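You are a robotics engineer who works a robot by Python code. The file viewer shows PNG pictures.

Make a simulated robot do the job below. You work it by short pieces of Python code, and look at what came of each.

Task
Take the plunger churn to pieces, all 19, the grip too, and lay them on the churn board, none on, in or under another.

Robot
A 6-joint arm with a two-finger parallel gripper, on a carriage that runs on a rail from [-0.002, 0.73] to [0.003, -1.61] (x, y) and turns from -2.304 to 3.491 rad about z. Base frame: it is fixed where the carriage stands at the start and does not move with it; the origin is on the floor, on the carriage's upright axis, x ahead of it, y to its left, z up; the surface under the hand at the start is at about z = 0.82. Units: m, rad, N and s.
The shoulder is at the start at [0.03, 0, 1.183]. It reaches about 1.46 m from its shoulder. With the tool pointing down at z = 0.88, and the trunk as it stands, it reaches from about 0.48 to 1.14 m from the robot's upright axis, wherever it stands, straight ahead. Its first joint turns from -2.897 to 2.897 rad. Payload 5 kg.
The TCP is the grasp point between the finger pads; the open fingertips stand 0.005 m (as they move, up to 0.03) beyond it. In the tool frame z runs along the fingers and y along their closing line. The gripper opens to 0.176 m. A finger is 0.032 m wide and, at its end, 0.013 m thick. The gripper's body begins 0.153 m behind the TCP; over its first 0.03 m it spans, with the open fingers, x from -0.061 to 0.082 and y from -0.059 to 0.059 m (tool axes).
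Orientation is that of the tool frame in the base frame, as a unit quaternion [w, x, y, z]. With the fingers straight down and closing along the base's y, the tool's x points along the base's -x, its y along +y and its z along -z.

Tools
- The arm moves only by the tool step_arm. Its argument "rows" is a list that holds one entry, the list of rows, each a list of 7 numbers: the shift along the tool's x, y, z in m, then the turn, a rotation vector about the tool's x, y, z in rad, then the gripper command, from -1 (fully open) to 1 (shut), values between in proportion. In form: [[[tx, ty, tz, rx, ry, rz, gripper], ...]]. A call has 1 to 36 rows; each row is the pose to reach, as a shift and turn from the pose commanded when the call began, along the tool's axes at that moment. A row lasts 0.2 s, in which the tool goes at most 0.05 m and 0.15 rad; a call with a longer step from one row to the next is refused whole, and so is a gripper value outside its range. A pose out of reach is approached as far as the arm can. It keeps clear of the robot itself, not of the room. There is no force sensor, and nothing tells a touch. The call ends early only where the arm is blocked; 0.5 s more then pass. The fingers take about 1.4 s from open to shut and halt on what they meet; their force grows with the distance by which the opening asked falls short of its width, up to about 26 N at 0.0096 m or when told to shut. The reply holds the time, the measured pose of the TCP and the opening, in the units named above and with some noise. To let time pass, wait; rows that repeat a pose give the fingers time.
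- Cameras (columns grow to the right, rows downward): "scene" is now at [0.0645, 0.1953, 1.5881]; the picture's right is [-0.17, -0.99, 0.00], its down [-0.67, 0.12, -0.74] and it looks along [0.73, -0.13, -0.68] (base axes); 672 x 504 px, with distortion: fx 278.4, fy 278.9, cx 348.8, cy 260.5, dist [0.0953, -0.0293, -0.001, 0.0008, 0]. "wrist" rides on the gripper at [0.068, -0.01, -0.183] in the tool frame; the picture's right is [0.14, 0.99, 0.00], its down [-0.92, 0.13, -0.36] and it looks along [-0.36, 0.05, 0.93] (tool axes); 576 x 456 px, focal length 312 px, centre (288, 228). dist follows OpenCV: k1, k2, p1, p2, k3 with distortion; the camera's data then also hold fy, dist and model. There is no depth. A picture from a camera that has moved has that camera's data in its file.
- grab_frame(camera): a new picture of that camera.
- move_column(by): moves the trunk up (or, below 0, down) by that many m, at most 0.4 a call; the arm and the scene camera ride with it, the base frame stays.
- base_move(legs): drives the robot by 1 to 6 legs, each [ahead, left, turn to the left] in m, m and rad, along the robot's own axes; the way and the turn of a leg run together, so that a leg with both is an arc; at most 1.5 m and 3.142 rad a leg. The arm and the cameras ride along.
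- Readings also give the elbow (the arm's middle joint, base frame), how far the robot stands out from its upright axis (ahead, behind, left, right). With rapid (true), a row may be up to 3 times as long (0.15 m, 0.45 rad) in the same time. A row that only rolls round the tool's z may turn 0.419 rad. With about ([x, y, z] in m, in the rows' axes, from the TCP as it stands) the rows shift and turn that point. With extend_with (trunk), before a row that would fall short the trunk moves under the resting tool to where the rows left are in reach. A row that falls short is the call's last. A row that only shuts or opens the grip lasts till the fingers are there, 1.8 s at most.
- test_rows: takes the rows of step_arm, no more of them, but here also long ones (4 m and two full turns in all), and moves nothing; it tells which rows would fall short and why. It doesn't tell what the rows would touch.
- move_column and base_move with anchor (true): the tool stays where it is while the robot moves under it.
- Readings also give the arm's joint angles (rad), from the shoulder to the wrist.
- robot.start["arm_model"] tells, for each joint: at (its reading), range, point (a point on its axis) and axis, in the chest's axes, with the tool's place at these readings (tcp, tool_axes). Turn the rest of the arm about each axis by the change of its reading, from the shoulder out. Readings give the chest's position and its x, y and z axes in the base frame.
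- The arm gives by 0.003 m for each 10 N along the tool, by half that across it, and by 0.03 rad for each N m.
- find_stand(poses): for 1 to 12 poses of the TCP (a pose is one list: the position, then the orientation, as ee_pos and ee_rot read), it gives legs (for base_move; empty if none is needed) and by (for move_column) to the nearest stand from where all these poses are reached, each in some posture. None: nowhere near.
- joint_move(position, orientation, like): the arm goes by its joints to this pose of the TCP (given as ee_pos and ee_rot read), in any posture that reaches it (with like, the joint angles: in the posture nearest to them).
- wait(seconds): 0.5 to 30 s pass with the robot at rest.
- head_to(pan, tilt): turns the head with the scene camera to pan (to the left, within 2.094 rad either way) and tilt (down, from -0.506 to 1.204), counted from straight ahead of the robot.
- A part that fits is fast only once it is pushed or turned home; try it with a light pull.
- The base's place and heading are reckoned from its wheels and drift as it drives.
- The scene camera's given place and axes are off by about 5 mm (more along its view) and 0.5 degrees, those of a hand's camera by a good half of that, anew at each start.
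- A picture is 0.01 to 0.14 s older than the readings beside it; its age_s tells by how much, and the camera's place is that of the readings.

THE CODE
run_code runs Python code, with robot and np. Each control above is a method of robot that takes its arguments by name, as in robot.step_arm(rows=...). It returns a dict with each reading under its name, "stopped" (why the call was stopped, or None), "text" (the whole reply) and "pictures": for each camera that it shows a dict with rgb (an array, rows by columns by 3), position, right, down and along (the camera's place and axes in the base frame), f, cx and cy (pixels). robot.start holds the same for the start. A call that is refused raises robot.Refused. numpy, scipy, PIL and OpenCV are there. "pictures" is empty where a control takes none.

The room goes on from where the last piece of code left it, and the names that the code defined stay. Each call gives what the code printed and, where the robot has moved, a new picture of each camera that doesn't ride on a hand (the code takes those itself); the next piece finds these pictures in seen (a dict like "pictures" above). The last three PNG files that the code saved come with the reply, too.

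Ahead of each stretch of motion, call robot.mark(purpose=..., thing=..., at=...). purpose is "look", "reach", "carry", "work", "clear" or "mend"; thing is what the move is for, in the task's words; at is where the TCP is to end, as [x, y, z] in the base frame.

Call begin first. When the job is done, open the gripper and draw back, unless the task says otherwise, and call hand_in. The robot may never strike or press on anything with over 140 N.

Request:
begin()

```text
The code runs in /workdir/runs/start0.
t: 0.0
ee_pos: [0.8488, 0.165, 1.1666]
ee_rot: [0.0, 0.0, 1.0, 0.0]
width: 0.1761
joint angles: [-0.199, 0.6, 0.0, 1.489, 0.0, 1.051, 0.199]
elbow: [0.4255, 0.0813, 1.6935]
trunk travel left (down, up): [-0.15, 0.2]
robot x, y, heading: [-0.0003, -0.001, -0.002]
stands out: [0.91, 0.247, 0.96, 1.84]
chest position: [0.0006, -0.0008, 1.1828]
chest axes: [[1.0, 0.0, 0.0], [0.0, 1.0, 0.0], [0.0, 0.0, 1.0]]
head pan, tilt: [-0.173, 0.744]
at 0 s; pictures: scene
```

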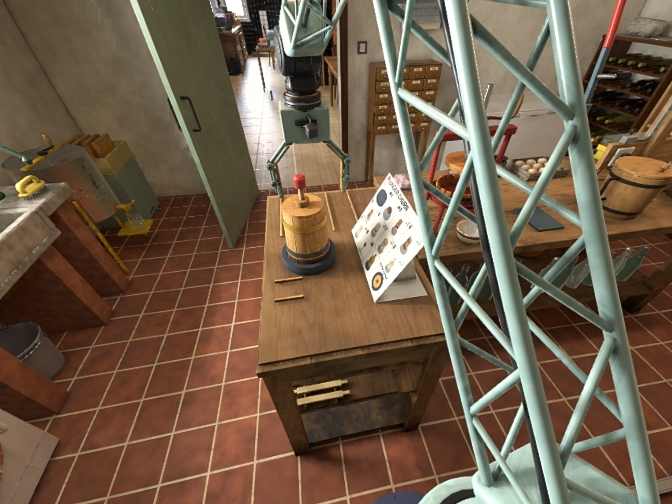

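```python
from PIL import Image
import cv2, json
print(robot.start.keys())
print({k:v for k,v in robot.start.items() if k not in('pictures',)})
a=robot.grab_frame(camera='scene'); 
print(a.keys()); print(a['text'])
s=a['pictures']['scene']
print({k:v for k,v in s.items() if k!='rgb'})
b=robot.grab_frame(camera='wrist'); w=b['pictures']['wrist']
print({k:v for k,v in w.items() if k!='rgb'})
Image.fromarray(w['rgb']).resize((1152,912),Image.LANCZOS).save('w.png')
Image.fromarray(s['rgb']).crop((240,150,460,400)).resize((1100,1250),Image.LANCZOS).save('s.png')
```

```text
dict_keys(['stopped', 'text', 't', 'ee_pos', 'ee_rot', 'width', 'joint angles', 'elbow', 'trunk travel left (down, up)', 'robot x, y, heading', 'stands out', 'chest position', 'chest axes', 'head pan, tilt', 'pictures', 'arm_model'])
{'stopped': None, 'text': 't: 0.0\nee_pos: [0.8488, 0.165, 1.1666]\nee_rot: [0.0, 0.0, 1.0, 0.0]\nwidth: 0.1761\njoint angles: [-0.199, 0.6, 0.0, 1.489, 0.0, 1.051, 0.199]\nelbow: [0.4255, 0.0813, 1.6935]\ntrunk travel left (down, up): [-0.15, 0.2]\nrobot x, y, heading: [-0.0003, -0.001, -0.002]\nstands out: [0.91, 0.247, 0.96, 1.84]\nchest position: [0.0006, -0.0008, 1.1828]\nchest axes: [[1.0, 0.0, 0.0], [0.0, 1.0, 0.0], [0.0, 0.0, 1.0]]\nhead pan, tilt: [-0.173, 0.744]', 't': 0.0, 'ee_pos': [0.8488, 0.165, 1.1666], 'ee_rot': [0.0, 0.0, 1.0, 0.0], 'width': 0.1761, 'joint angles': [-0.199, 0.6, 0.0, 1.489, 0.0, 1.051, 0.199], 'elbow': [0.4255, 0.0813, 1.6935], 'trunk travel left (down, up)': [-0.15, 0.2], 'robot x, y, heading': [-0.0003, -0.001, -0.002], 'stands out': [0.91, 0.247, 0.96, 1.84], 'chest position': [0.0006, -0.0008, 1.1828], 'chest axes': [[1.0, 0.0, 0.0], [0.0, 1.0, 0.0], [0.0, 0.0, 1.0]], 'head pan, tilt': [-0.173, 0.744], 'arm_model': {'at': [-0.19897, 0.60109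, 0.0, 1.48911, -0.00017, 1.05139, 0.19879], 'range': [[-2.86234, 2.86234], [-1.46608, 2.05949], [0.0, 0.0], [0.03491, 2.56563], [-2.86234, 2.86234], [-2.00713, 2.00713], [-3.00197, 3.00197]], 'point': [[0.03, 0.0, -0.178], [0.03, 0.0, 0.0], [0.1381, 0.0218, 0.1607], [0.4265, 0.0799, 0.5103], [0.5765, 0.1102, 0.4746], [0.8487, 0.165, 0.3158], [0.8487, 0.165, 0.2458]], 'axis': [[0.0, 0.0, -1.0], [-0.1976, 0.9803, 0.0], [0.0, 0.0, 0.0], [-0.1976, 0.9803, 0.0], [0.851, 0.1715, -0.4964], [-0.1976, 0.9803, -0.0001], [0.0, -0.0001, -1.0]], 'slides': [False, False, False, False, False, False, False], 'tcp': [0.8487, 0.165, -0.0172], 'tool_axes': [[-1.0, -0.0001, 0.0], [-0.0001, 1.0, -0.0001], [0.0, -0.0001, -1.0]]}}
dict_keys(['stopped', 'text', 'taken', 'pictures'])
taken
{'position': array([0.0645, 0.1953, 1.5881]), 'right': array([-0.1712, -0.9852,  0.    ]), 'down': array([-0.6668,  0.1159, -0.7362]), 'along': array([ 0.7253, -0.1261, -0.6768]), 'f': 278.4, 'cx': 348.8, 'cy': 260.5, 'fy': 278.9, 'dist': array([ 0.0953, -0.0293, -0.001 ,  0.0008,  0.    ]), 'model': 'radial', 'age_s': 0.103}
{'position': array([0.7812, 0.1559, 1.3484]), 'right': array([-1.361e-01,  9.907e-01,  5.000e-04]), 'down': array([0.9231, 0.1266, 0.3632]), 'along': array([ 0.3597,  0.0499, -0.9317]), 'f': 312.4, 'cx': 288.0, 'cy': 228.0, 'age_s': 0.072}
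at 0 s; pictures: w.png, s.png
```

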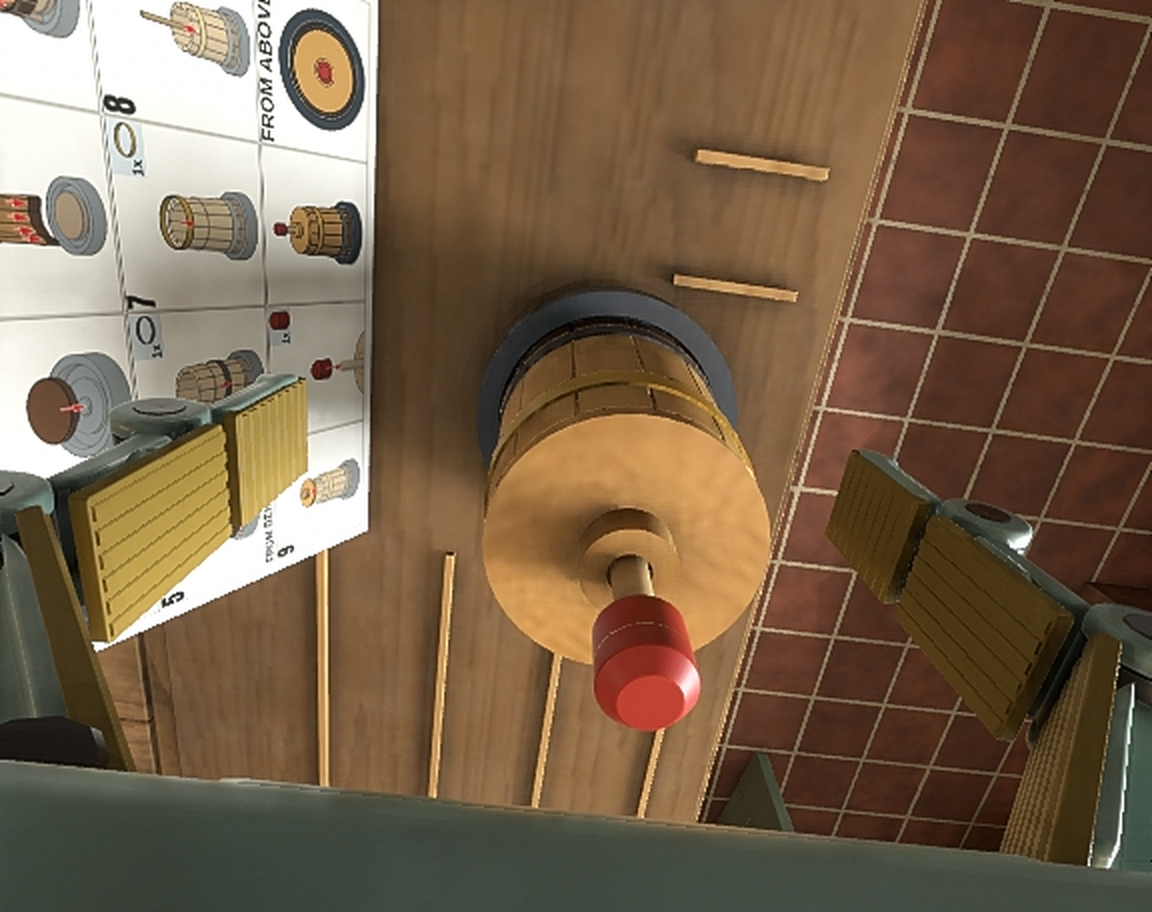

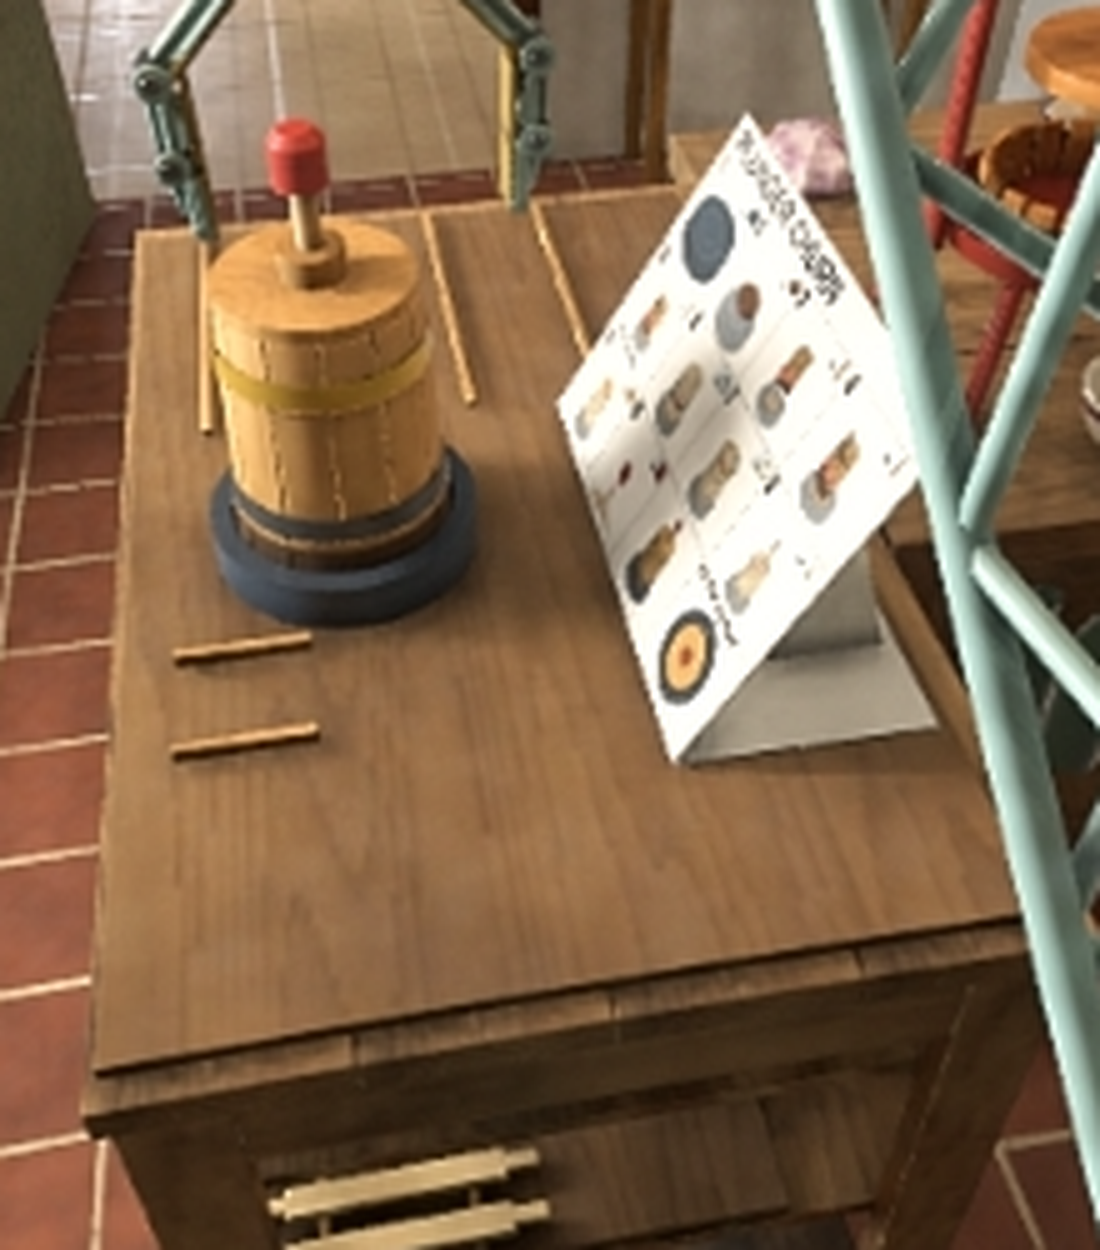

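```python
from scipy.spatial.transform import Rotation as Rot
def cam(c):
    R=np.array([c['right'],c['down'],c['along']]);
    K=np.array([[c['f'],0,c['cx']],[0,c.get('fy',c['f']),c['cy']],[0,0,1]])
    d=np.array(c.get('dist',np.zeros(5)),float)
    return R,np.array(c['position']),K,d
def proj(c,P):
    R,p,K,d=cam(c); P=np.asarray(P,float); sh=P.shape[:-1]
    Q=(P.reshape(-1,3)-p)@R.T
    x=Q[:,0]/Q[:,2]; y=Q[:,1]/Q[:,2]; r2=x*x+y*y
    k=1+d[0]*r2+d[1]*r2**2+d[4]*r2**3
    xd=x*k+2*d[2]*x*y+d[3]*(r2+2*x*x); yd=y*k+d[2]*(r2+2*y*y)+2*d[3]*x*y
    return np.stack([K[0,0]*xd+K[0,2],K[1,1]*yd+K[1,2]],-1).reshape(sh+(2,))
def ray(c,uv):
    R,p,K,d=cam(c)
    n=cv2.undistortPoints(np.array(uv,float).reshape(-1,1,2),K,d).reshape(-1,2)
    v=np.c_[n,np.ones(len(n))]@R
    return p,(v/np.linalg.norm(v,axis=1,keepdims=True))
def onz(c,uv,z):
    p,v=ray(c,uv); t=(z-p[2])/v[:,2]; r=p+v*t[:,None]
    return r[0] if len(r)==1 else r
def tri(*obs):
    A=np.zeros((3,3));b=np.zeros(3);L=[]
    for c,uv in obs:
        p,v=ray(c,uv);v=v[0];M=np.eye(3)-np.outer(v,v);A+=M;b+=M@p;L.append((p,M))
    X=np.linalg.solve(A,b)
    return X,[round(float(np.linalg.norm(M@(X-p))),4) for p,M in L]
def grab(name,n=6):
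    ims=[]
    for i in range(n):
        c=robot.grab_frame(camera=name)['pictures'][name]; ims.append(c['rgb'].astype(float))
    c=dict(c); c['rgb']=np.clip(np.mean(ims,0)+.5,0,255).astype(np.uint8); return c
def crop(c,box,k,fn,grid=True,pts=None,gamma=1):
    from PIL import ImageDraw
    a=c['rgb']
    if gamma!=1: a=(255*(a/255.)**gamma).astype(np.uint8)
    im=Image.fromarray(a).crop(box); im=im.resize((int(im.width*k),int(im.height*k)),Image.BICUBIC)
    d=ImageDraw.Draw(im)
    if grid:
        st=10 if k>=5 else 20 if k>2.5 else 50
        for u in range((box[0]//st+1)*st,box[2],st):
            x=(u-box[0]+.5)*k; d.line([(x,0),(x,8)],fill=(0,255,255)); d.text((x+2,8),str(u),fill=(0,255,255))
        for v in range((box[1]//st+1)*st,box[3],st):
            y=(v-box[1]+.5)*k; d.line([(0,y),(8,y)],fill=(0,255,255)); d.text((10,y-5),str(v),fill=(0,255,255))
    if pts is not None:
        for u,v in np.array(pts).reshape(-1,2):
            x=(u-box[0]+.5)*k;y=(v-box[1]+.5)*k; d.ellipse([x-1.2,y-1.2,x+1.2,y+1.2],fill=(0,255,0))
    im.save(fn); return im
def plane(c,O,U,V,w,h,res,):
    us=np.arange(0,w,res);vs=np.arange(0,h,res)
    P=np.array(O)+us[None,:,None]*np.array(U)+vs[:,None,None]*np.array(V)
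    uv=proj(c,P).astype(np.float32)
    return cv2.remap(c['rgb'],uv[...,0],uv[...,1],cv2.INTER_CUBIC)
def top(c,z,fn,x0=1.4,x1=0.45,y0=0.45,y1=-0.3,res=0.0008):
    from PIL import ImageDraw
    im=Image.fromarray(plane(c,[x0,y0,z],[0,-1,0],[-1,0,0],y0-y1,x0-x1,res)); d=ImageDraw.Draw(im)
    for x in np.arange(np.ceil(x1*20)/20,x0,0.05):
        for y in np.arange(np.ceil(y1*20)/20,y0,0.05):
            u=(y0-y)/res;v=(x0-x)/res; d.line([(u-3,v),(u+3,v)],fill=(0,255,255));d.line([(u,v-3),(u,v+3)],fill=(0,255,255))
        d.text((2,(x0-x)/res),'%.2f'%x,fill=(0,255,255))
    for y in np.arange(np.ceil(y1*20)/20,y0,0.05): d.text(((y0-y)/res,2),'%.2f'%y,fill=(0,255,255))
    if fn: im.save(fn)
    return im
S0=grab('scene',10); W0=grab('wrist',10)
crop(S0,(250,160,450,380),6,'s.png')
crop(W0,(0,0,220,340),4,'w.png')
top(S0,0.82,'t.png')
```

```text
at 0 s; pictures: s.png, w.png, t.png
```

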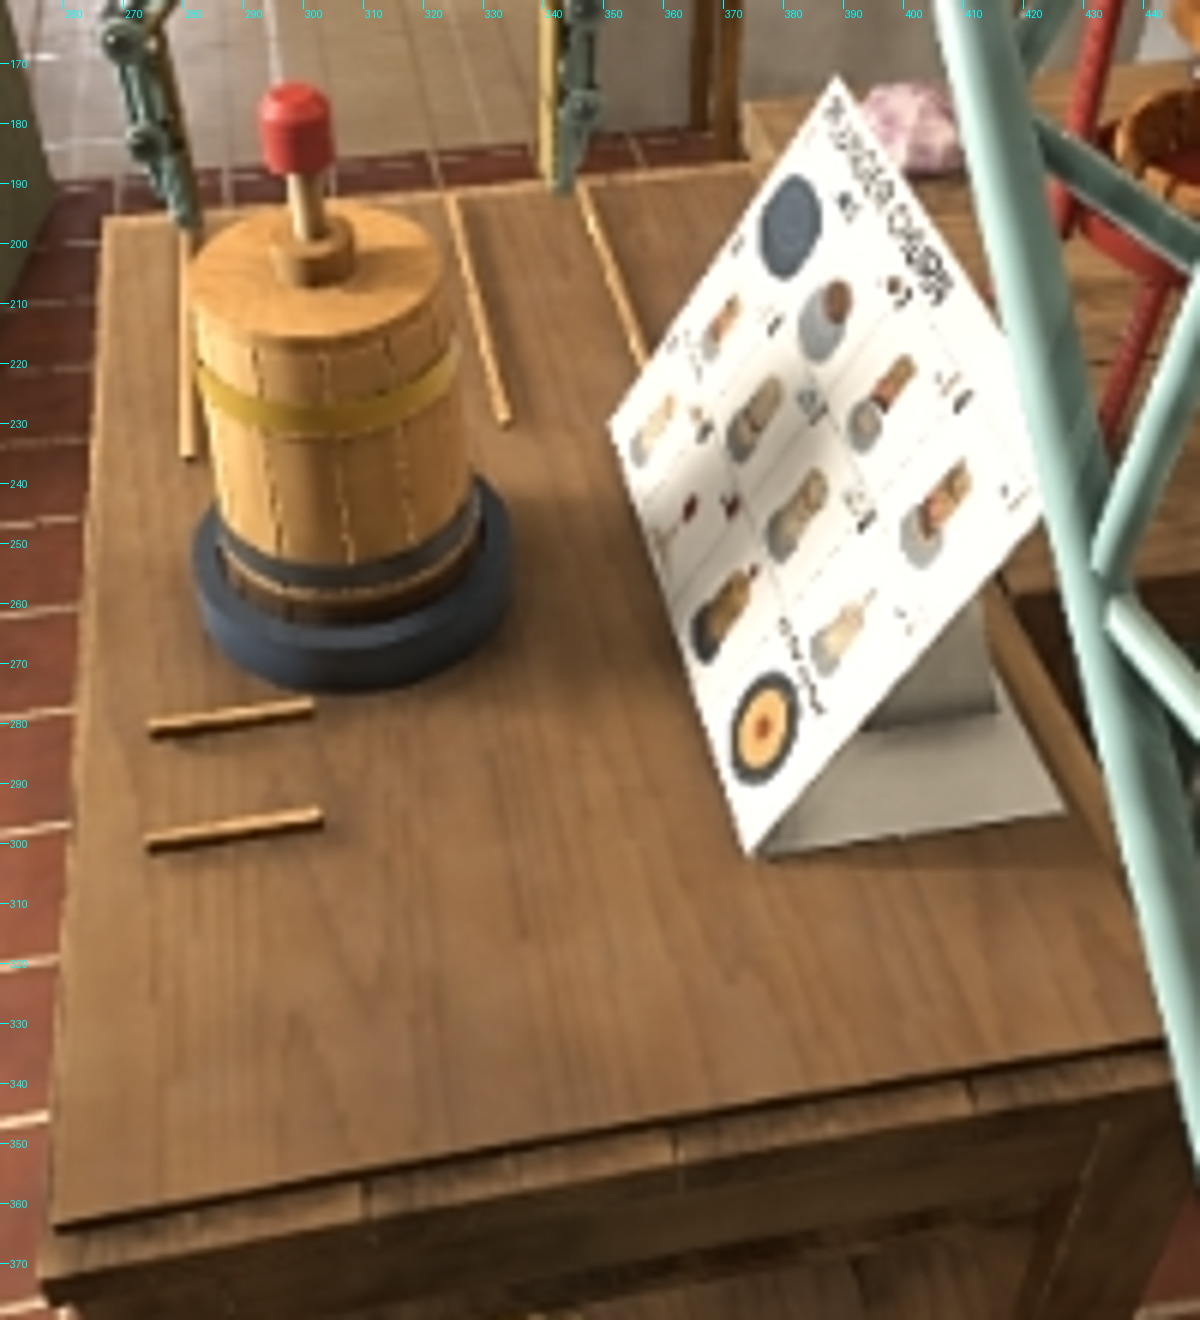

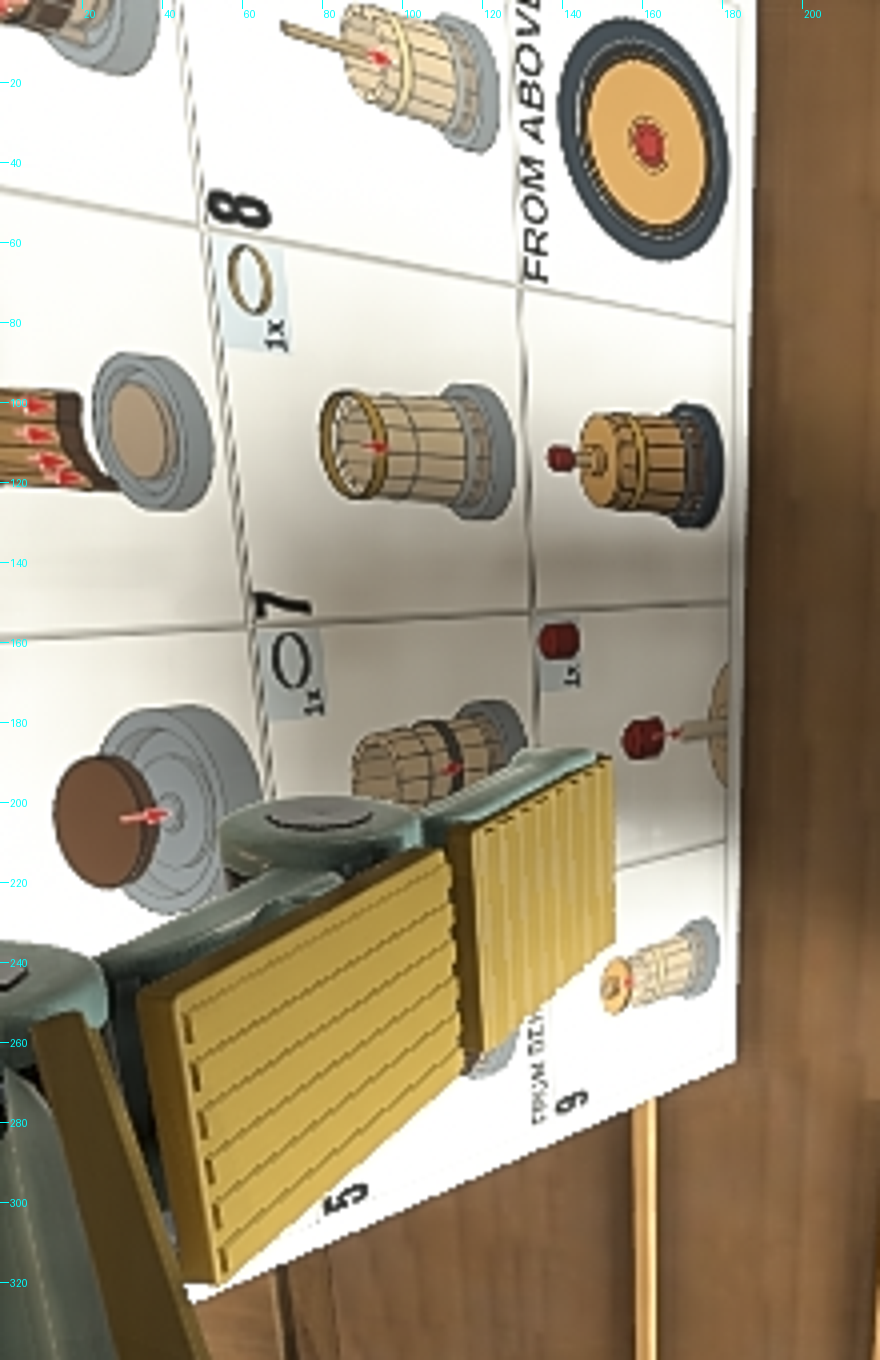

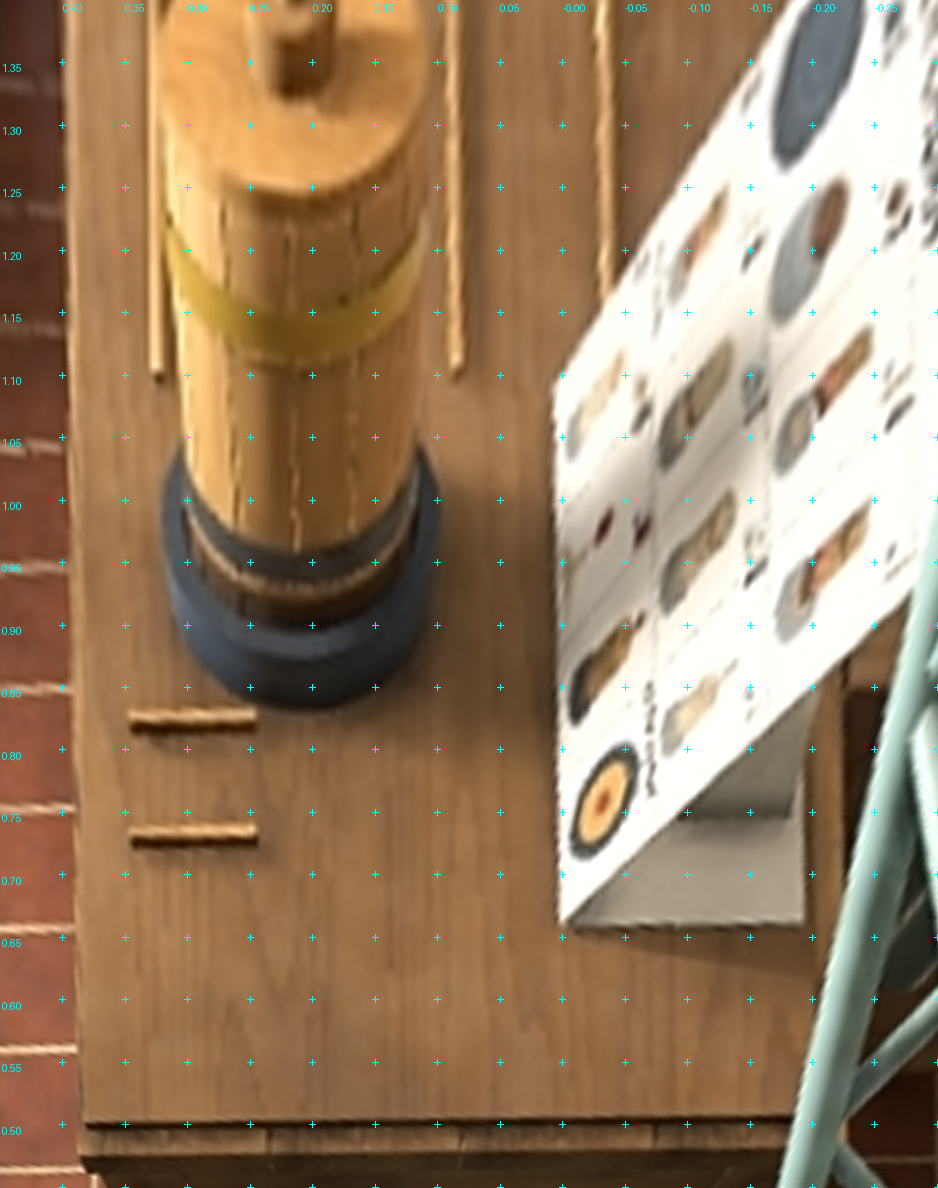

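```python
crop(W0,(220,130,420,380),5,'w.png')
crop(W0,(320,50,440,170),8,'w2.png')
crop(S0,(265,165,345,310),9,'s.png')
```

```text
at 0 s; pictures: w.png, w2.png, s.png
```

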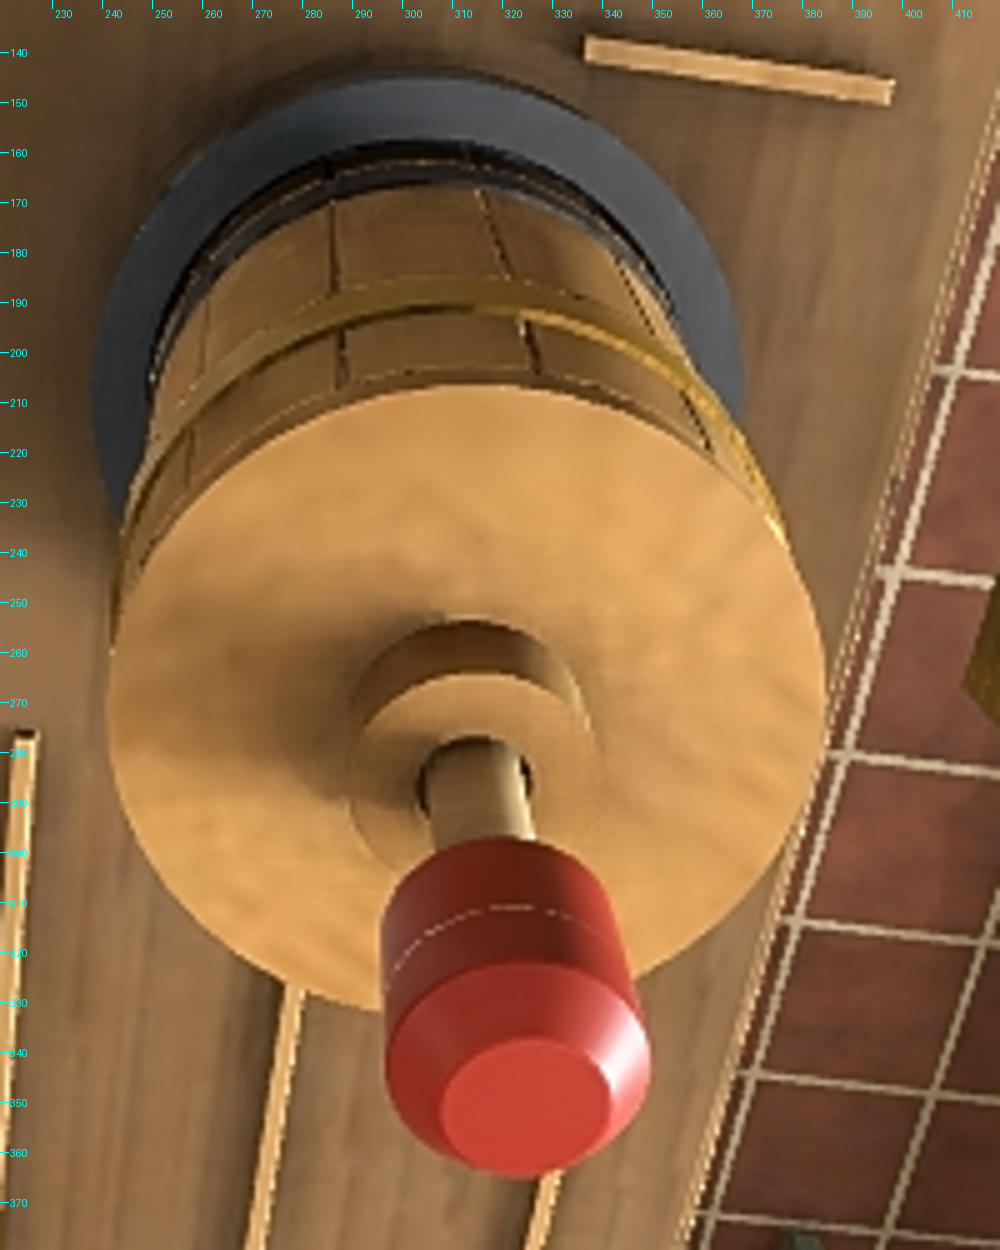

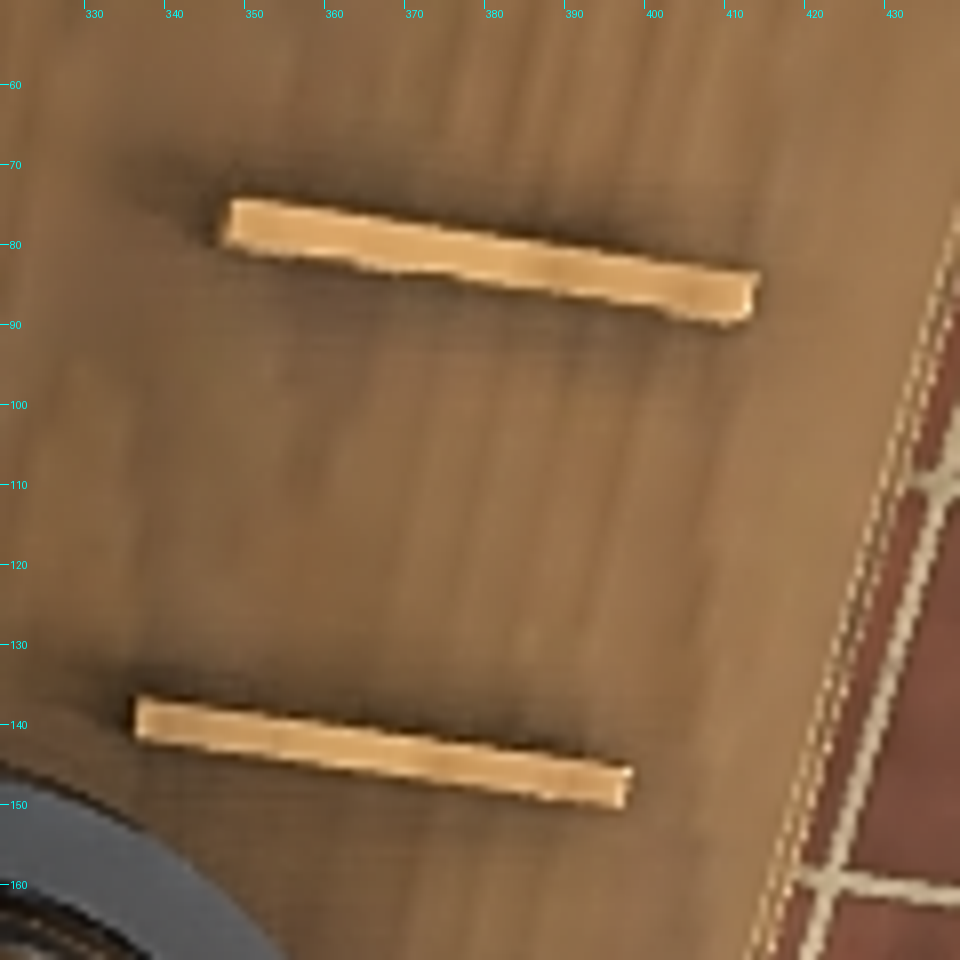

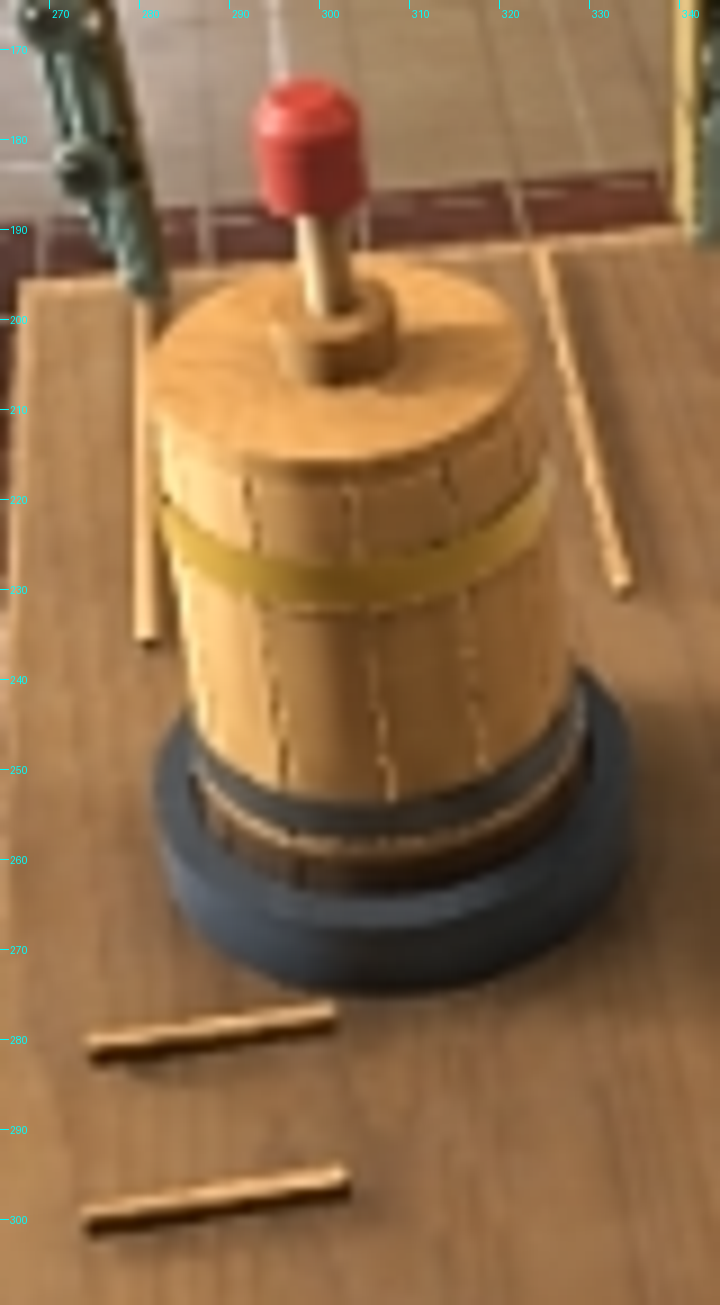

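```python
np.set_printoptions(precision=4,suppress=True,linewidth=160)
pairs={'b1L':((274.0,299.5),(413.7,86.6)),'b1R':((303.0,295.0),(348,77.2)),'b2L':((274.3,280.3),(397.8,148.1)),'b2R':((301.6,276.7),(336.4,139.3)),
'long3':((333.5,228.8),(224.6,277.2)),'griptop':((298.7,175.0),(324.6,351)),'cardcorner':((351,230.3),(183.3,264.5)),'collar':((301.5,198.7),(314.3,286.5))}
for k,(a,b) in pairs.items(): print(k,*tri((S0,a),(W0,b)))
```

```text
b1L [0.7275 0.3436 0.8261] [0.0012, 0.0012]
b1R [0.7287 0.2424 0.8279] [0.0022, 0.0022]
b2L [0.8201 0.3442 0.8263] [0.0018, 0.0018]
b2R [0.82   0.2427 0.8278] [0.0025, 0.0025]
long3 [1.093  0.0831 0.8358] [0.0041, 0.0041]
griptop [0.9406 0.2063 1.172 ] [0.0021, 0.0021]
cardcorner [1.0805 0.0042 0.8276] [0.0046, 0.0046]
collar [0.94   0.2066 1.0867] [0.0031, 0.0031]
at 0 s; pictures: none, as the robot has not moved
```

```python
from scipy.optimize import least_squares
def Wp(l): return [(220+x/5-.5,130+y/5-.5) for x,y in l]
def Sp(l): return [(265+x/9-.5,165+y/9-.5) for x,y in l]
obs={
'lid':(Wp([(107,700),(140,572),(250,447),(350,402),(470,384),(600,406),(710,460),(790,555),(825,680),(805,815),(740,905),(640,982),(375,1007),(290,984),(200,920),(130,820)]),Sp([(148,385),(180,425),(250,455),(320,462),(420,447),(490,405),(528,350),(500,300),(440,268),(380,260),(240,285),(180,328)])),
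'footo':(Wp([(92,400),(110,285),(180,180),(300,102),(430,76),(560,104),(660,175),(725,280),(745,390)]),Sp([(152,795),(175,860),(250,908),(370,926),(500,895),(590,835),(632,755),(615,700)])),
'footi':(Wp([(147,380),(175,280),(260,188),(350,150),(430,141),(540,166),(620,225),(675,305)]),Sp([(190,795),(225,850),(300,885),(380,888),(480,863),(560,812),(592,755)])),
'colt':(Wp([(350,780),(365,720),(420,683),(470,673),(530,685),(580,725),(598,780),(352,820)]),Sp([(275,318),(300,340),(335,344),(375,332),(396,308)])),
'colb':(Wp([(352,690),(385,648),(430,625),(470,620),(530,637),(570,675)]),Sp([(282,365),(310,382),(340,384),(380,370)])),
'gript':(Wp([(441,1110),(470,1060),(528,1038),(590,1062),(611,1108),(585,1160),(520,1178),(462,1155)]),Sp([(282,95),(305,80),(330,92),(308,108)])),
'grips':(Wp([(386,1060),(420,1000),(520,962),(610,990),(650,1060),(625,1135),(415,1135)]),Sp([(256,120),(280,143),(310,147),(345,135),(360,113)])),
'gripb':(Wp([(382,920),(410,872),(500,838),(570,855),(610,895)]),Sp([(265,200),(290,214),(315,216),(350,206)])),
'hut':(Wp([(135,495),(210,400),(340,325),(450,307),(600,338),(710,410),(765,500)]),Sp([(165,505),(220,548),(280,566),(340,570),(420,558),(490,525),(545,478)])),
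'hub':(Wp([(200,385),(330,296),(450,277),(580,300),(690,370)]),Sp([(170,548),(220,585),(280,606),(340,610),(420,597),(490,562),(545,512)])),
'hlt':(Wp([(260,232),(340,196),(430,183),(520,200),(610,248)]),Sp([(205,752),(260,790),(340,803),(420,797),(500,768),(565,712)])),
'hlb':(Wp([(260,212),(340,176),(430,164),(520,181),(610,232)]),Sp([(210,790),(260,823),(340,839),(420,833),(500,803),(570,750)])),
}
def corr(c,r,t=(0,0,0)):
    c=dict(c);M=Rot.from_rotvec(r).as_matrix()
    for k in('right','down','along'): c[k]=M@np.array(c[k])
    c['position']=np.array(c['position'])+t; return c
names=list(obs)
def res(p):
    S=corr(S0,p[2:5],p[5:8]);W=corr(W0,p[8:11],p[11:14]);o=[]
    for i,n in enumerate(names):
        r,z=p[14+2*i:16+2*i]
        for c,pts,wt in((W,obs[n][0],1/.0006),(S,obs[n][1],1/.002)):
            P=onz(c,pts,z);o+=list((np.linalg.norm(P[:,:2]-p[:2],axis=1)-r)*wt)
    for k in('b1L','b1R','b2L','b2R'):
        a,b=pairs[k]; o+=list((onz(S,a,p[-1])-onz(W,b,p[-1]))[:2]/.0015)
    a,b=pairs['long3']; o+=list((onz(S,a,p[-1])-onz(W,b,p[-1]))[:2]/.003)
    o+=list(p[2:5]/.007)+list(p[5:8]/.005)+list(p[8:11]/.005)+list(p[11:14]/.003)
    return np.array(o)
init={'lid':(.075,1.06),'footo':(.105,.85),'footi':(.09,.85),'colt':(.024,1.08),'colb':(.024,1.06),'gript':(.012,1.17),'grips':(.02,1.16),'gripb':(.02,1.13),'hut':(.08,1.02),'hub':(.08,1.0),'hlt':(.088,.89),'hlb':(.088,.87)}
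p0=np.r_[.94,.206,np.zeros(12),np.array([init[n] for n in names]).ravel(),.828]
f=least_squares(res,p0,loss='soft_l1');p=f.x
print(p[:2],p[2:8],p[8:14],p[-1],np.std(f.fun))
for i,n in enumerate(names): print(n,p[14+2*i:16+2*i])
```

```text
[0.931  0.2029] [ 0.0019  0.0026 -0.0094  0.0042  0.0004  0.0014] [ 0.002   0.0058  0.0043 -0.0013 -0.0001 -0.0005] 0.8363339307730684 0.8599886524450832
lid [0.072  1.0727]
footo [0.1051 0.8695]
footi [0.0872 0.8735]
colt [0.0234 1.093 ]
colb [0.0251 1.0759]
gript [0.0118 1.1781]
grips [0.0188 1.1699]
gripb [0.0197 1.142 ]
hut [0.0756 1.0275]
hub [0.0777 1.0107]
hlt [0.0817 0.9151]
hlb [0.0842 0.898 ]
at 0 s; pictures: none, as the robot has not moved
```

```python
AM=robot.start['arm_model']
JI=[0,1,3,4,5,6]
q0=np.array(AM['at'])[JI]; PT=np.array(AM['point'])[JI]; AX=np.array(AM['axis'])[JI]; AX/=np.linalg.norm(AX,axis=1,keepdims=True)
RG=np.array(AM['range'])[JI]; TCP0=np.array(AM['tcp']); R0=np.array(AM['tool_axes']).T
R0=Rot.from_matrix(R0).as_matrix()
CH=np.array([0.0006,-0.0008,1.1828])
def rv(v): return cv2.Rodrigues(np.array(v,float))[0]
def fk(q,ch=None):
    ch=CH if ch is None else ch
    R=np.eye(3);t=np.array(ch,float);pts=[];axs=[]
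    for i in range(6):
        pts.append(R@PT[i]+t);axs.append(R@AX[i])
        Ri=rv(AX[i]*(q[i]-q0[i])); t=t+R@(PT[i]-Ri@PT[i]); R=R@Ri
    return R@TCP0+t,R@R0,np.array(pts),np.array(axs)
def ik(p,R,q,ch=None,it=60):
    q=np.array(q,float)
    for k in range(it):
        P,Rr,pts,axs=fk(q,ch); e=np.r_[p-P,Rot.from_matrix(R@Rr.T).as_rotvec()*.3]
        if np.linalg.norm(e)<1e-5: break
        J=np.r_[np.cross(axs,P-pts).T,axs.T*.3]
        dq=J.T@np.linalg.solve(J@J.T+1e-5*np.eye(6),e); m=np.abs(dq).max()
        q=np.clip(q+dq*min(1,.3/m),RG[:,0],RG[:,1])
    return q,np.linalg.norm(e)
for n,uv,z in [('NL',(257.5,362.5),.82),('NR~',(440,333),.82),('FL',(266.5,196.3),.82),('FR~',(371,186.5),.82),('cardN',(374,302),.82),('cardNb',(426.5,294.5),.82),('cardF',(351,230.3),.82),('door',(232,247),0),('door2',(255,180),0),('l4far',(345,190.5),.828),('l3far',(324.5,192.5),.828),('l3near',(333.5,228.8),.828),('l1near',(280.5,235),.828)]:
    print(n,onz(S0,uv,z))
p_,v_=ray(S0,(388.7,172)); 
for X in(1.08,1.09,1.1):print('card top',p_+v_[0]*(X-p_[0])/v_[0,0])
a=top(W0,.82,None,1.7,.45,.5,-.35,.001); b=top(S0,.82,None,1.7,.45,.5,-.35,.001)
im=Image.new('RGB',(a.width*2,a.height));im.paste(a,(0,0));im.paste(b,(a.width,0));im.save('t.png')
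crop(S0,(230,0,370,200),6,'s.png')
```

```text
NL [0.5061 0.3852 0.82  ]
NR~ [ 0.5076 -0.1723  0.82  ]
FL [1.4617 0.3993 0.82  ]
FR~ [ 1.4755 -0.1776  0.82  ]
cardN [0.6614 0.002  0.82  ]
cardNb [ 0.6635 -0.1905  0.82  ]
cardF [1.0884 0.007  0.82  ]
door [2.1127 0.8775 0.    ]
door2 [3.3598 0.7638 0.    ]
l4far [ 1.4421 -0.0229  0.828 ]
l3far [1.4392 0.0906 0.828 ]
l3near [1.1027 0.0862 0.828 ]
l1near [1.0958 0.3245 0.828 ]
card top [ 1.08   -0.1416  1.0905]
card top [ 1.09   -0.1449  1.0856]
card top [ 1.1    -0.1482  1.0807]
at 0 s; pictures: t.png, s.png
```

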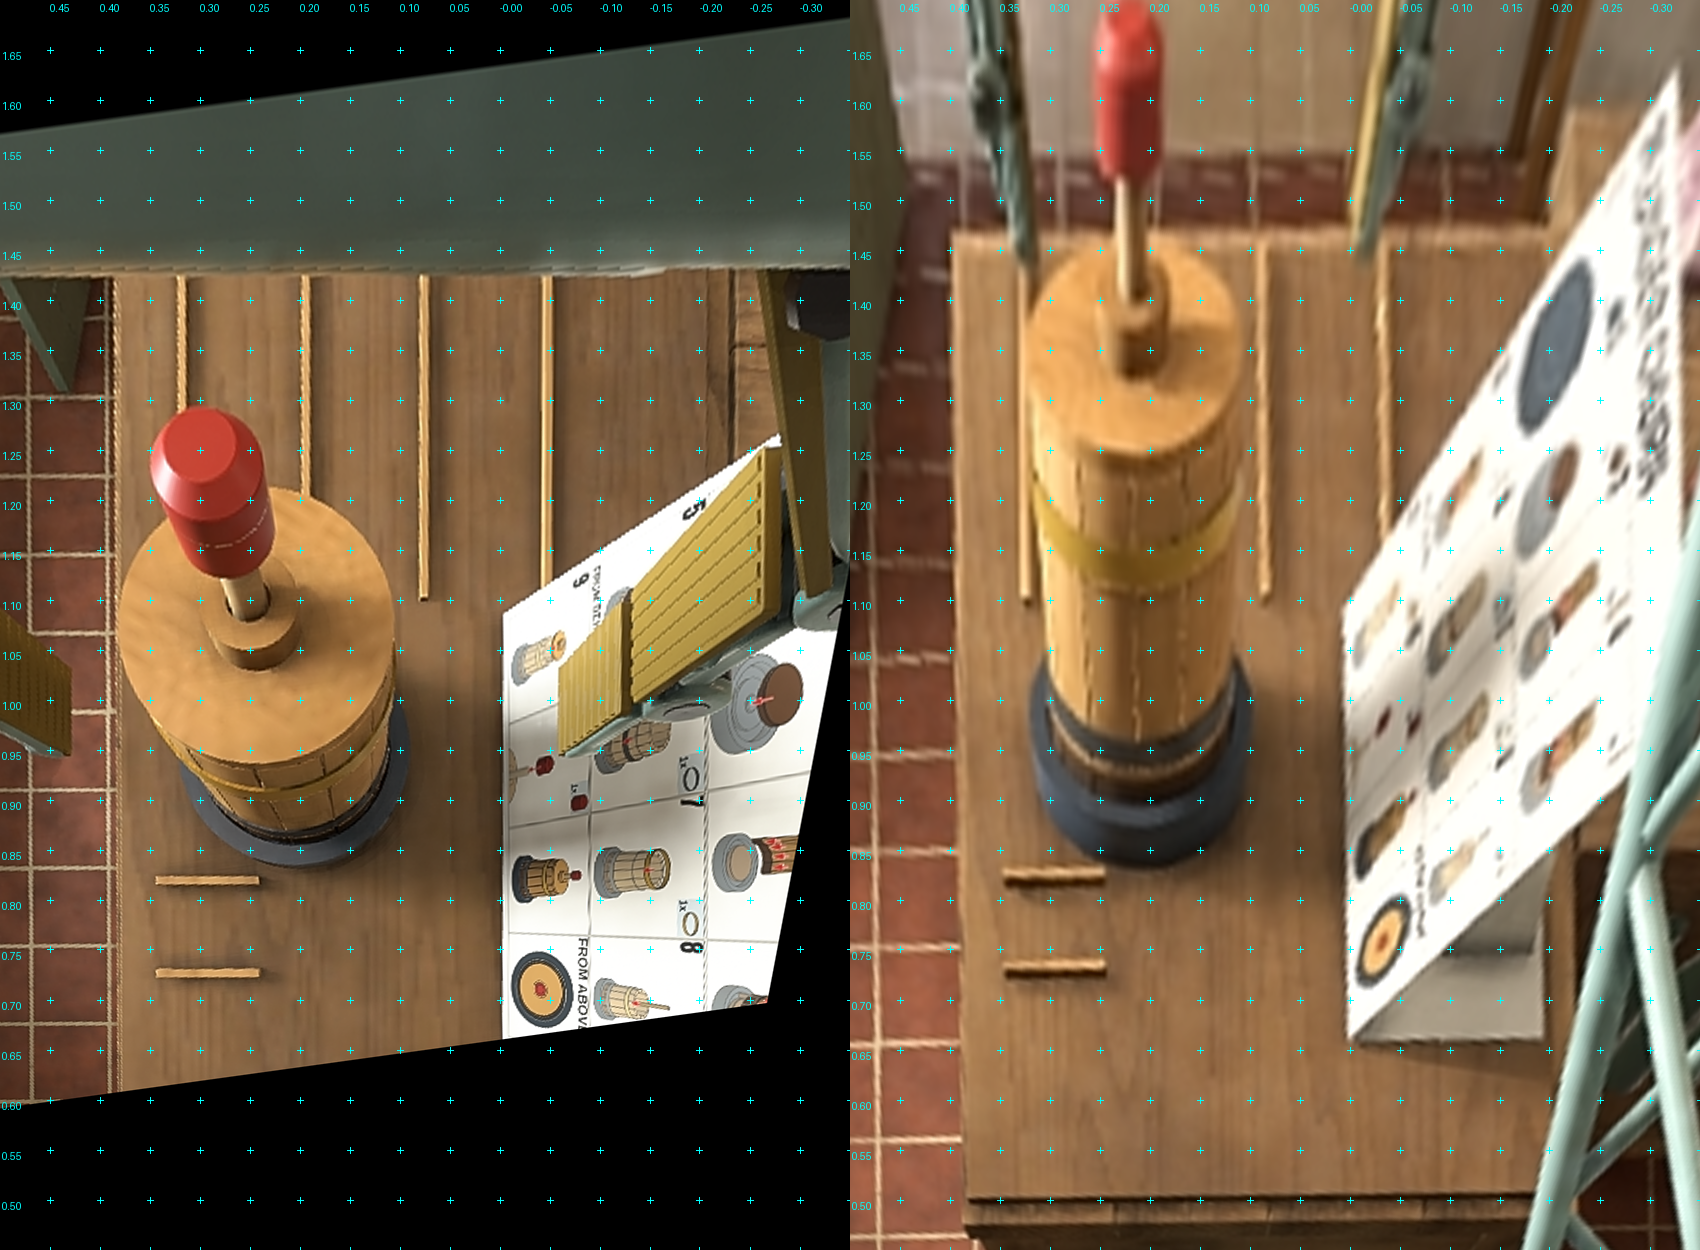

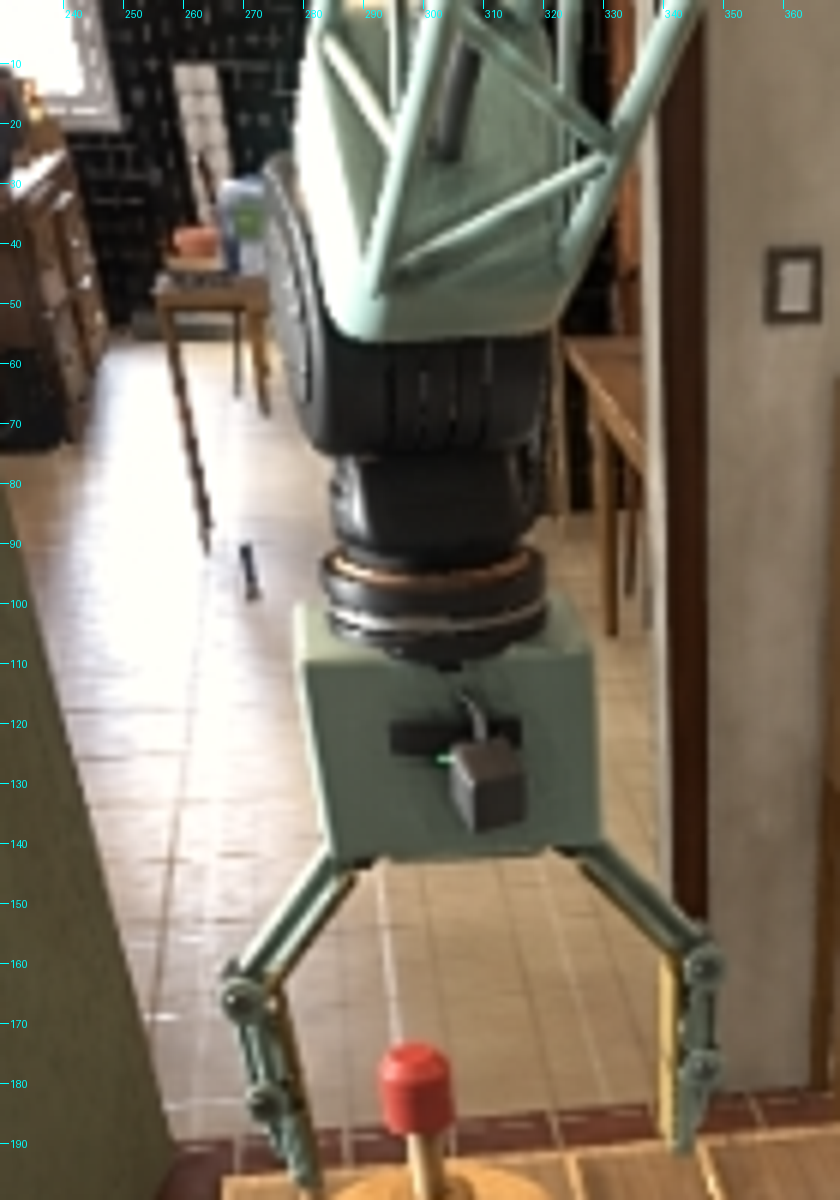

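```python
from scipy.spatial.transform import Slerp
from scipy.ndimage import uniform_filter1d
D=np.radians
def RZ(a): return rv([0,0,D(a)])
RDOWN=np.diag([-1.,1,-1])
def ori(az,tilt,roll=0):
    # tool leans 'tilt' deg from straight down toward azimuth az; roll 0: camera underneath/behind
    return RZ(az)@rv([0,-D(tilt),0])@RDOWN@rv([0,0,D(roll)])
def quat2R(q): return Rot.from_quat([q[1],q[2],q[3],q[0]]).as_matrix()
WMAX=0.176
def tipz(w):
    dy=w/2-0.028; l=0.0845
    return 0.03-l+np.sqrt(l*l-dy*dy)
def handpts(w):
    t=tipz(w);P=[]
    for s in(-1,1):
        for x in(-.016,.016):
            for z,th in((0,.013),(-.02,.017),(-.045,.026),(-.07,.024),(-.095,.028)):
                P+=[(x,s*w/2,t+z),(x,s*(w/2+th),t+z)]
            for f in(.33,.66):
                P+=[(x,s*((w/2+.028)*(1-f)+.055*f),(t-.095)*(1-f)-.153*f),(x,s*((w/2)*(1-f)+.028*f),(t-.095)*(1-f)-.153*f)]
    nf=len(P)
    for x in np.linspace(-.061,.061,5):
        for y in np.linspace(-.059,.059,5):
            for z in(-.153,-.195,-.24): P.append((x,y,z))
    for x in(.088,):
        for y in(-.026,.006):
            for z in(-.165,-.205):P.append((x,y,z))
    return np.array(P),nf
AXC=np.array([.935,.204]); ZB=.822
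OBS={}
def cyl(c,r,z0,z1):
    def f(P):
        dr=np.linalg.norm(P[:,:2]-c,axis=1)-r; dz=np.maximum(P[:,2]-z1,z0-P[:,2])
        return np.where((dr<0)&(dz<0),np.maximum(dr,dz),np.hypot(np.maximum(dr,0),np.maximum(dz,0)))
    return f
def box(lo,hi):
    def f(P):
        d=np.maximum(np.array(lo)-P,P-np.array(hi)); return np.linalg.norm(np.maximum(d,0),axis=1)+np.minimum(d.max(1),0)
    return f
def card(P):
    n=np.array([.27,.15]);n=n/np.linalg.norm(n)
    d=np.stack([.66-P[:,0],P[:,0]-1.09,(P[:,1]-.005)*n[0]+(P[:,2]-.822)*n[1],P[:,2]-1.095,-.195-P[:,1]],1)
    return np.linalg.norm(np.maximum(d,0),axis=1)+np.minimum(d.max(1),0)
OBS['card']=card; OBS['table']=box([.48,-.24,0],[1.49,.40,ZB]); OBS['barrel']=cyl(AXC,.082,.8,1.07); OBS['foot']=cyl(AXC,.106,.8,.866)
def clear(q,w,ch=None,held=None):
    p,R,pts,_=fk(q,ch);H,nf=handpts(w);H=H@R.T+p
    wr=pts[4];el=pts[2]
    C=np.array([wr+(el-wr)*f for f in np.linspace(0,1,10)]+[p-R[:,2]*.27]);rad=np.r_[np.full(10,.075),.055]
    o={}
    for k,f in OBS.items():
        d=f(H);o[k+':fing']=d[:nf].min();o[k+':body']=d[nf:].min();o[k+':arm']=(f(C)-rad).min()
        if held is not None:o[k+':held']=f(held@R.T+p).min()
    return o
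def iks(p,R,ch=None):
    out=[]
    ch_=CH if ch is None else ch
    wr=np.array(p)-R[:,2]*.333; a=-np.arctan2(wr[1]-ch_[1],wr[0]-ch_[0]-.03)
    for q5 in(-2.3,-.8,.8,2.3):
        for q7 in(-2.3,-.8,.8,2.3):
            for q6 in (-.8,.8):
                q,e=ik(np.array(p),R,[a,.9,1.2,q5,q6,q7],ch,40)
                if e<1e-4 and not any(np.abs(q-o).max()<.05 for o in out):out.append(q)
    return out
def chk(name,p,R,w,ch=None,lim=.04):
    s=iks(p,R,ch)
    if not s: print(name,'UNREACHABLE');return
    c=clear(s[0],w,ch);print(name,[np.round(q,2).tolist() for q in s],{k:round(float(v),3) for k,v in c.items() if v<lim})
def tcp_for(pt,R,w,back=0.0):
    # TCP such that the point 'back' behind the fingertips' centre is at pt
    return np.array(pt)-R[:,2]*(tipz(w)-back)
for az,t in((-30,45),(-35,50)):
    R=ori(az,t);chk('lid',tcp_for([1.255,-.125,.862],R,.05,.008),R,.06)
for az,t in((-25,65),(15,65)):
    R=ori(az,t);chk('dash',tcp_for([1.395,-.135,1.11],R,.02,.015),R,.04)
for az,t in((0,45),(0,55),(10,50),(-10,50)):
    R=ori(az,t);chk('UH',tcp_for([1.345,.025,.845],R,.155,.008),R,.176)
for az,t in((-45,60),(-35,60),(-55,60)):
    R=ori(az,t);chk('LH',tcp_for([1.25,.275,.845],R,.168,.008),R,.176)
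R=ori(0,0);chk('grip',[1.05,.05,.86],R,.06)
R=ori(-40,0);chk('grip',[1.05,.05,.86],R,.06)
```

```text
lid [[-0.0, 1.19, 1.09, 1.95, -0.39, -1.59], [-0.0, 1.19, 1.09, -1.19, 0.39, 1.55]] {'card:fing': 0.038, 'card:body': -0.009, 'table:fing': 0.023}
lid [[-0.03, 1.21, 1.1, 1.71, -0.48, -1.28], [-0.03, 1.21, 1.1, -1.43, 0.48, 1.86]] {'card:fing': 0.033, 'card:body': -0.011, 'table:fing': 0.023, 'barrel:arm': 0.038}
dash [[0.0, 1.2, 0.71, 1.87, -0.41, -1.7], [0.0, 1.2, 0.71, -1.27, 0.41, 1.44]] {}
dash [[0.2, 1.21, 0.69, -1.89, -0.44, 1.71], [0.2, 1.21, 0.69, 1.25, 0.44, -1.43]] {}
UH [[-0.02, 1.35, 0.73, -0.06, 0.27, 0.08]] {'table:fing': 0.012}
UH [[-0.02, 1.32, 0.92, -2.82, 0.06, 2.84], [-0.02, 1.32, 0.92, 0.32, -0.06, -0.31]] {'card:body': 0.028, 'table:fing': 0.01, 'barrel:arm': 0.033}
UH [[0.02, 1.34, 0.82, -2.24, -0.19, 2.13], [0.02, 1.34, 0.82, 0.9, 0.19, -1.02]] {'card:arm': 0.02, 'table:fing': 0.011}
UH [[-0.07, 1.35, 0.81, -0.96, 0.23, 1.1], [-0.07, 1.35, 0.81, 2.18, -0.23, -2.04]] {'table:fing': 0.011, 'barrel:arm': 0.008}
LH UNREACHABLE
LH [[-0.42, 1.45, 0.66, 1.84, -0.88, -1.28], [-0.42, 1.45, 0.66, -1.31, 0.88, 1.87]] {'table:fing': 0.007, 'table:body': 0.03, 'barrel:arm': 0.029}
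LH UNREACHABLE
grip [[-0.05, 1.13, 1.04, -0.0, 0.97, 0.05]] {'card:fing': 0.006, 'table:fing': 0.008, 'barrel:body': 0.027, 'foot:fing': 0.034}
grip [[-0.05, 1.13, 1.04, -0.0, 0.97, 0.75]] {'card:fing': 0.005, 'table:fing': 0.008, 'barrel:body': 0.024}
at 0 s; pictures: none, as the robot has not moved
```

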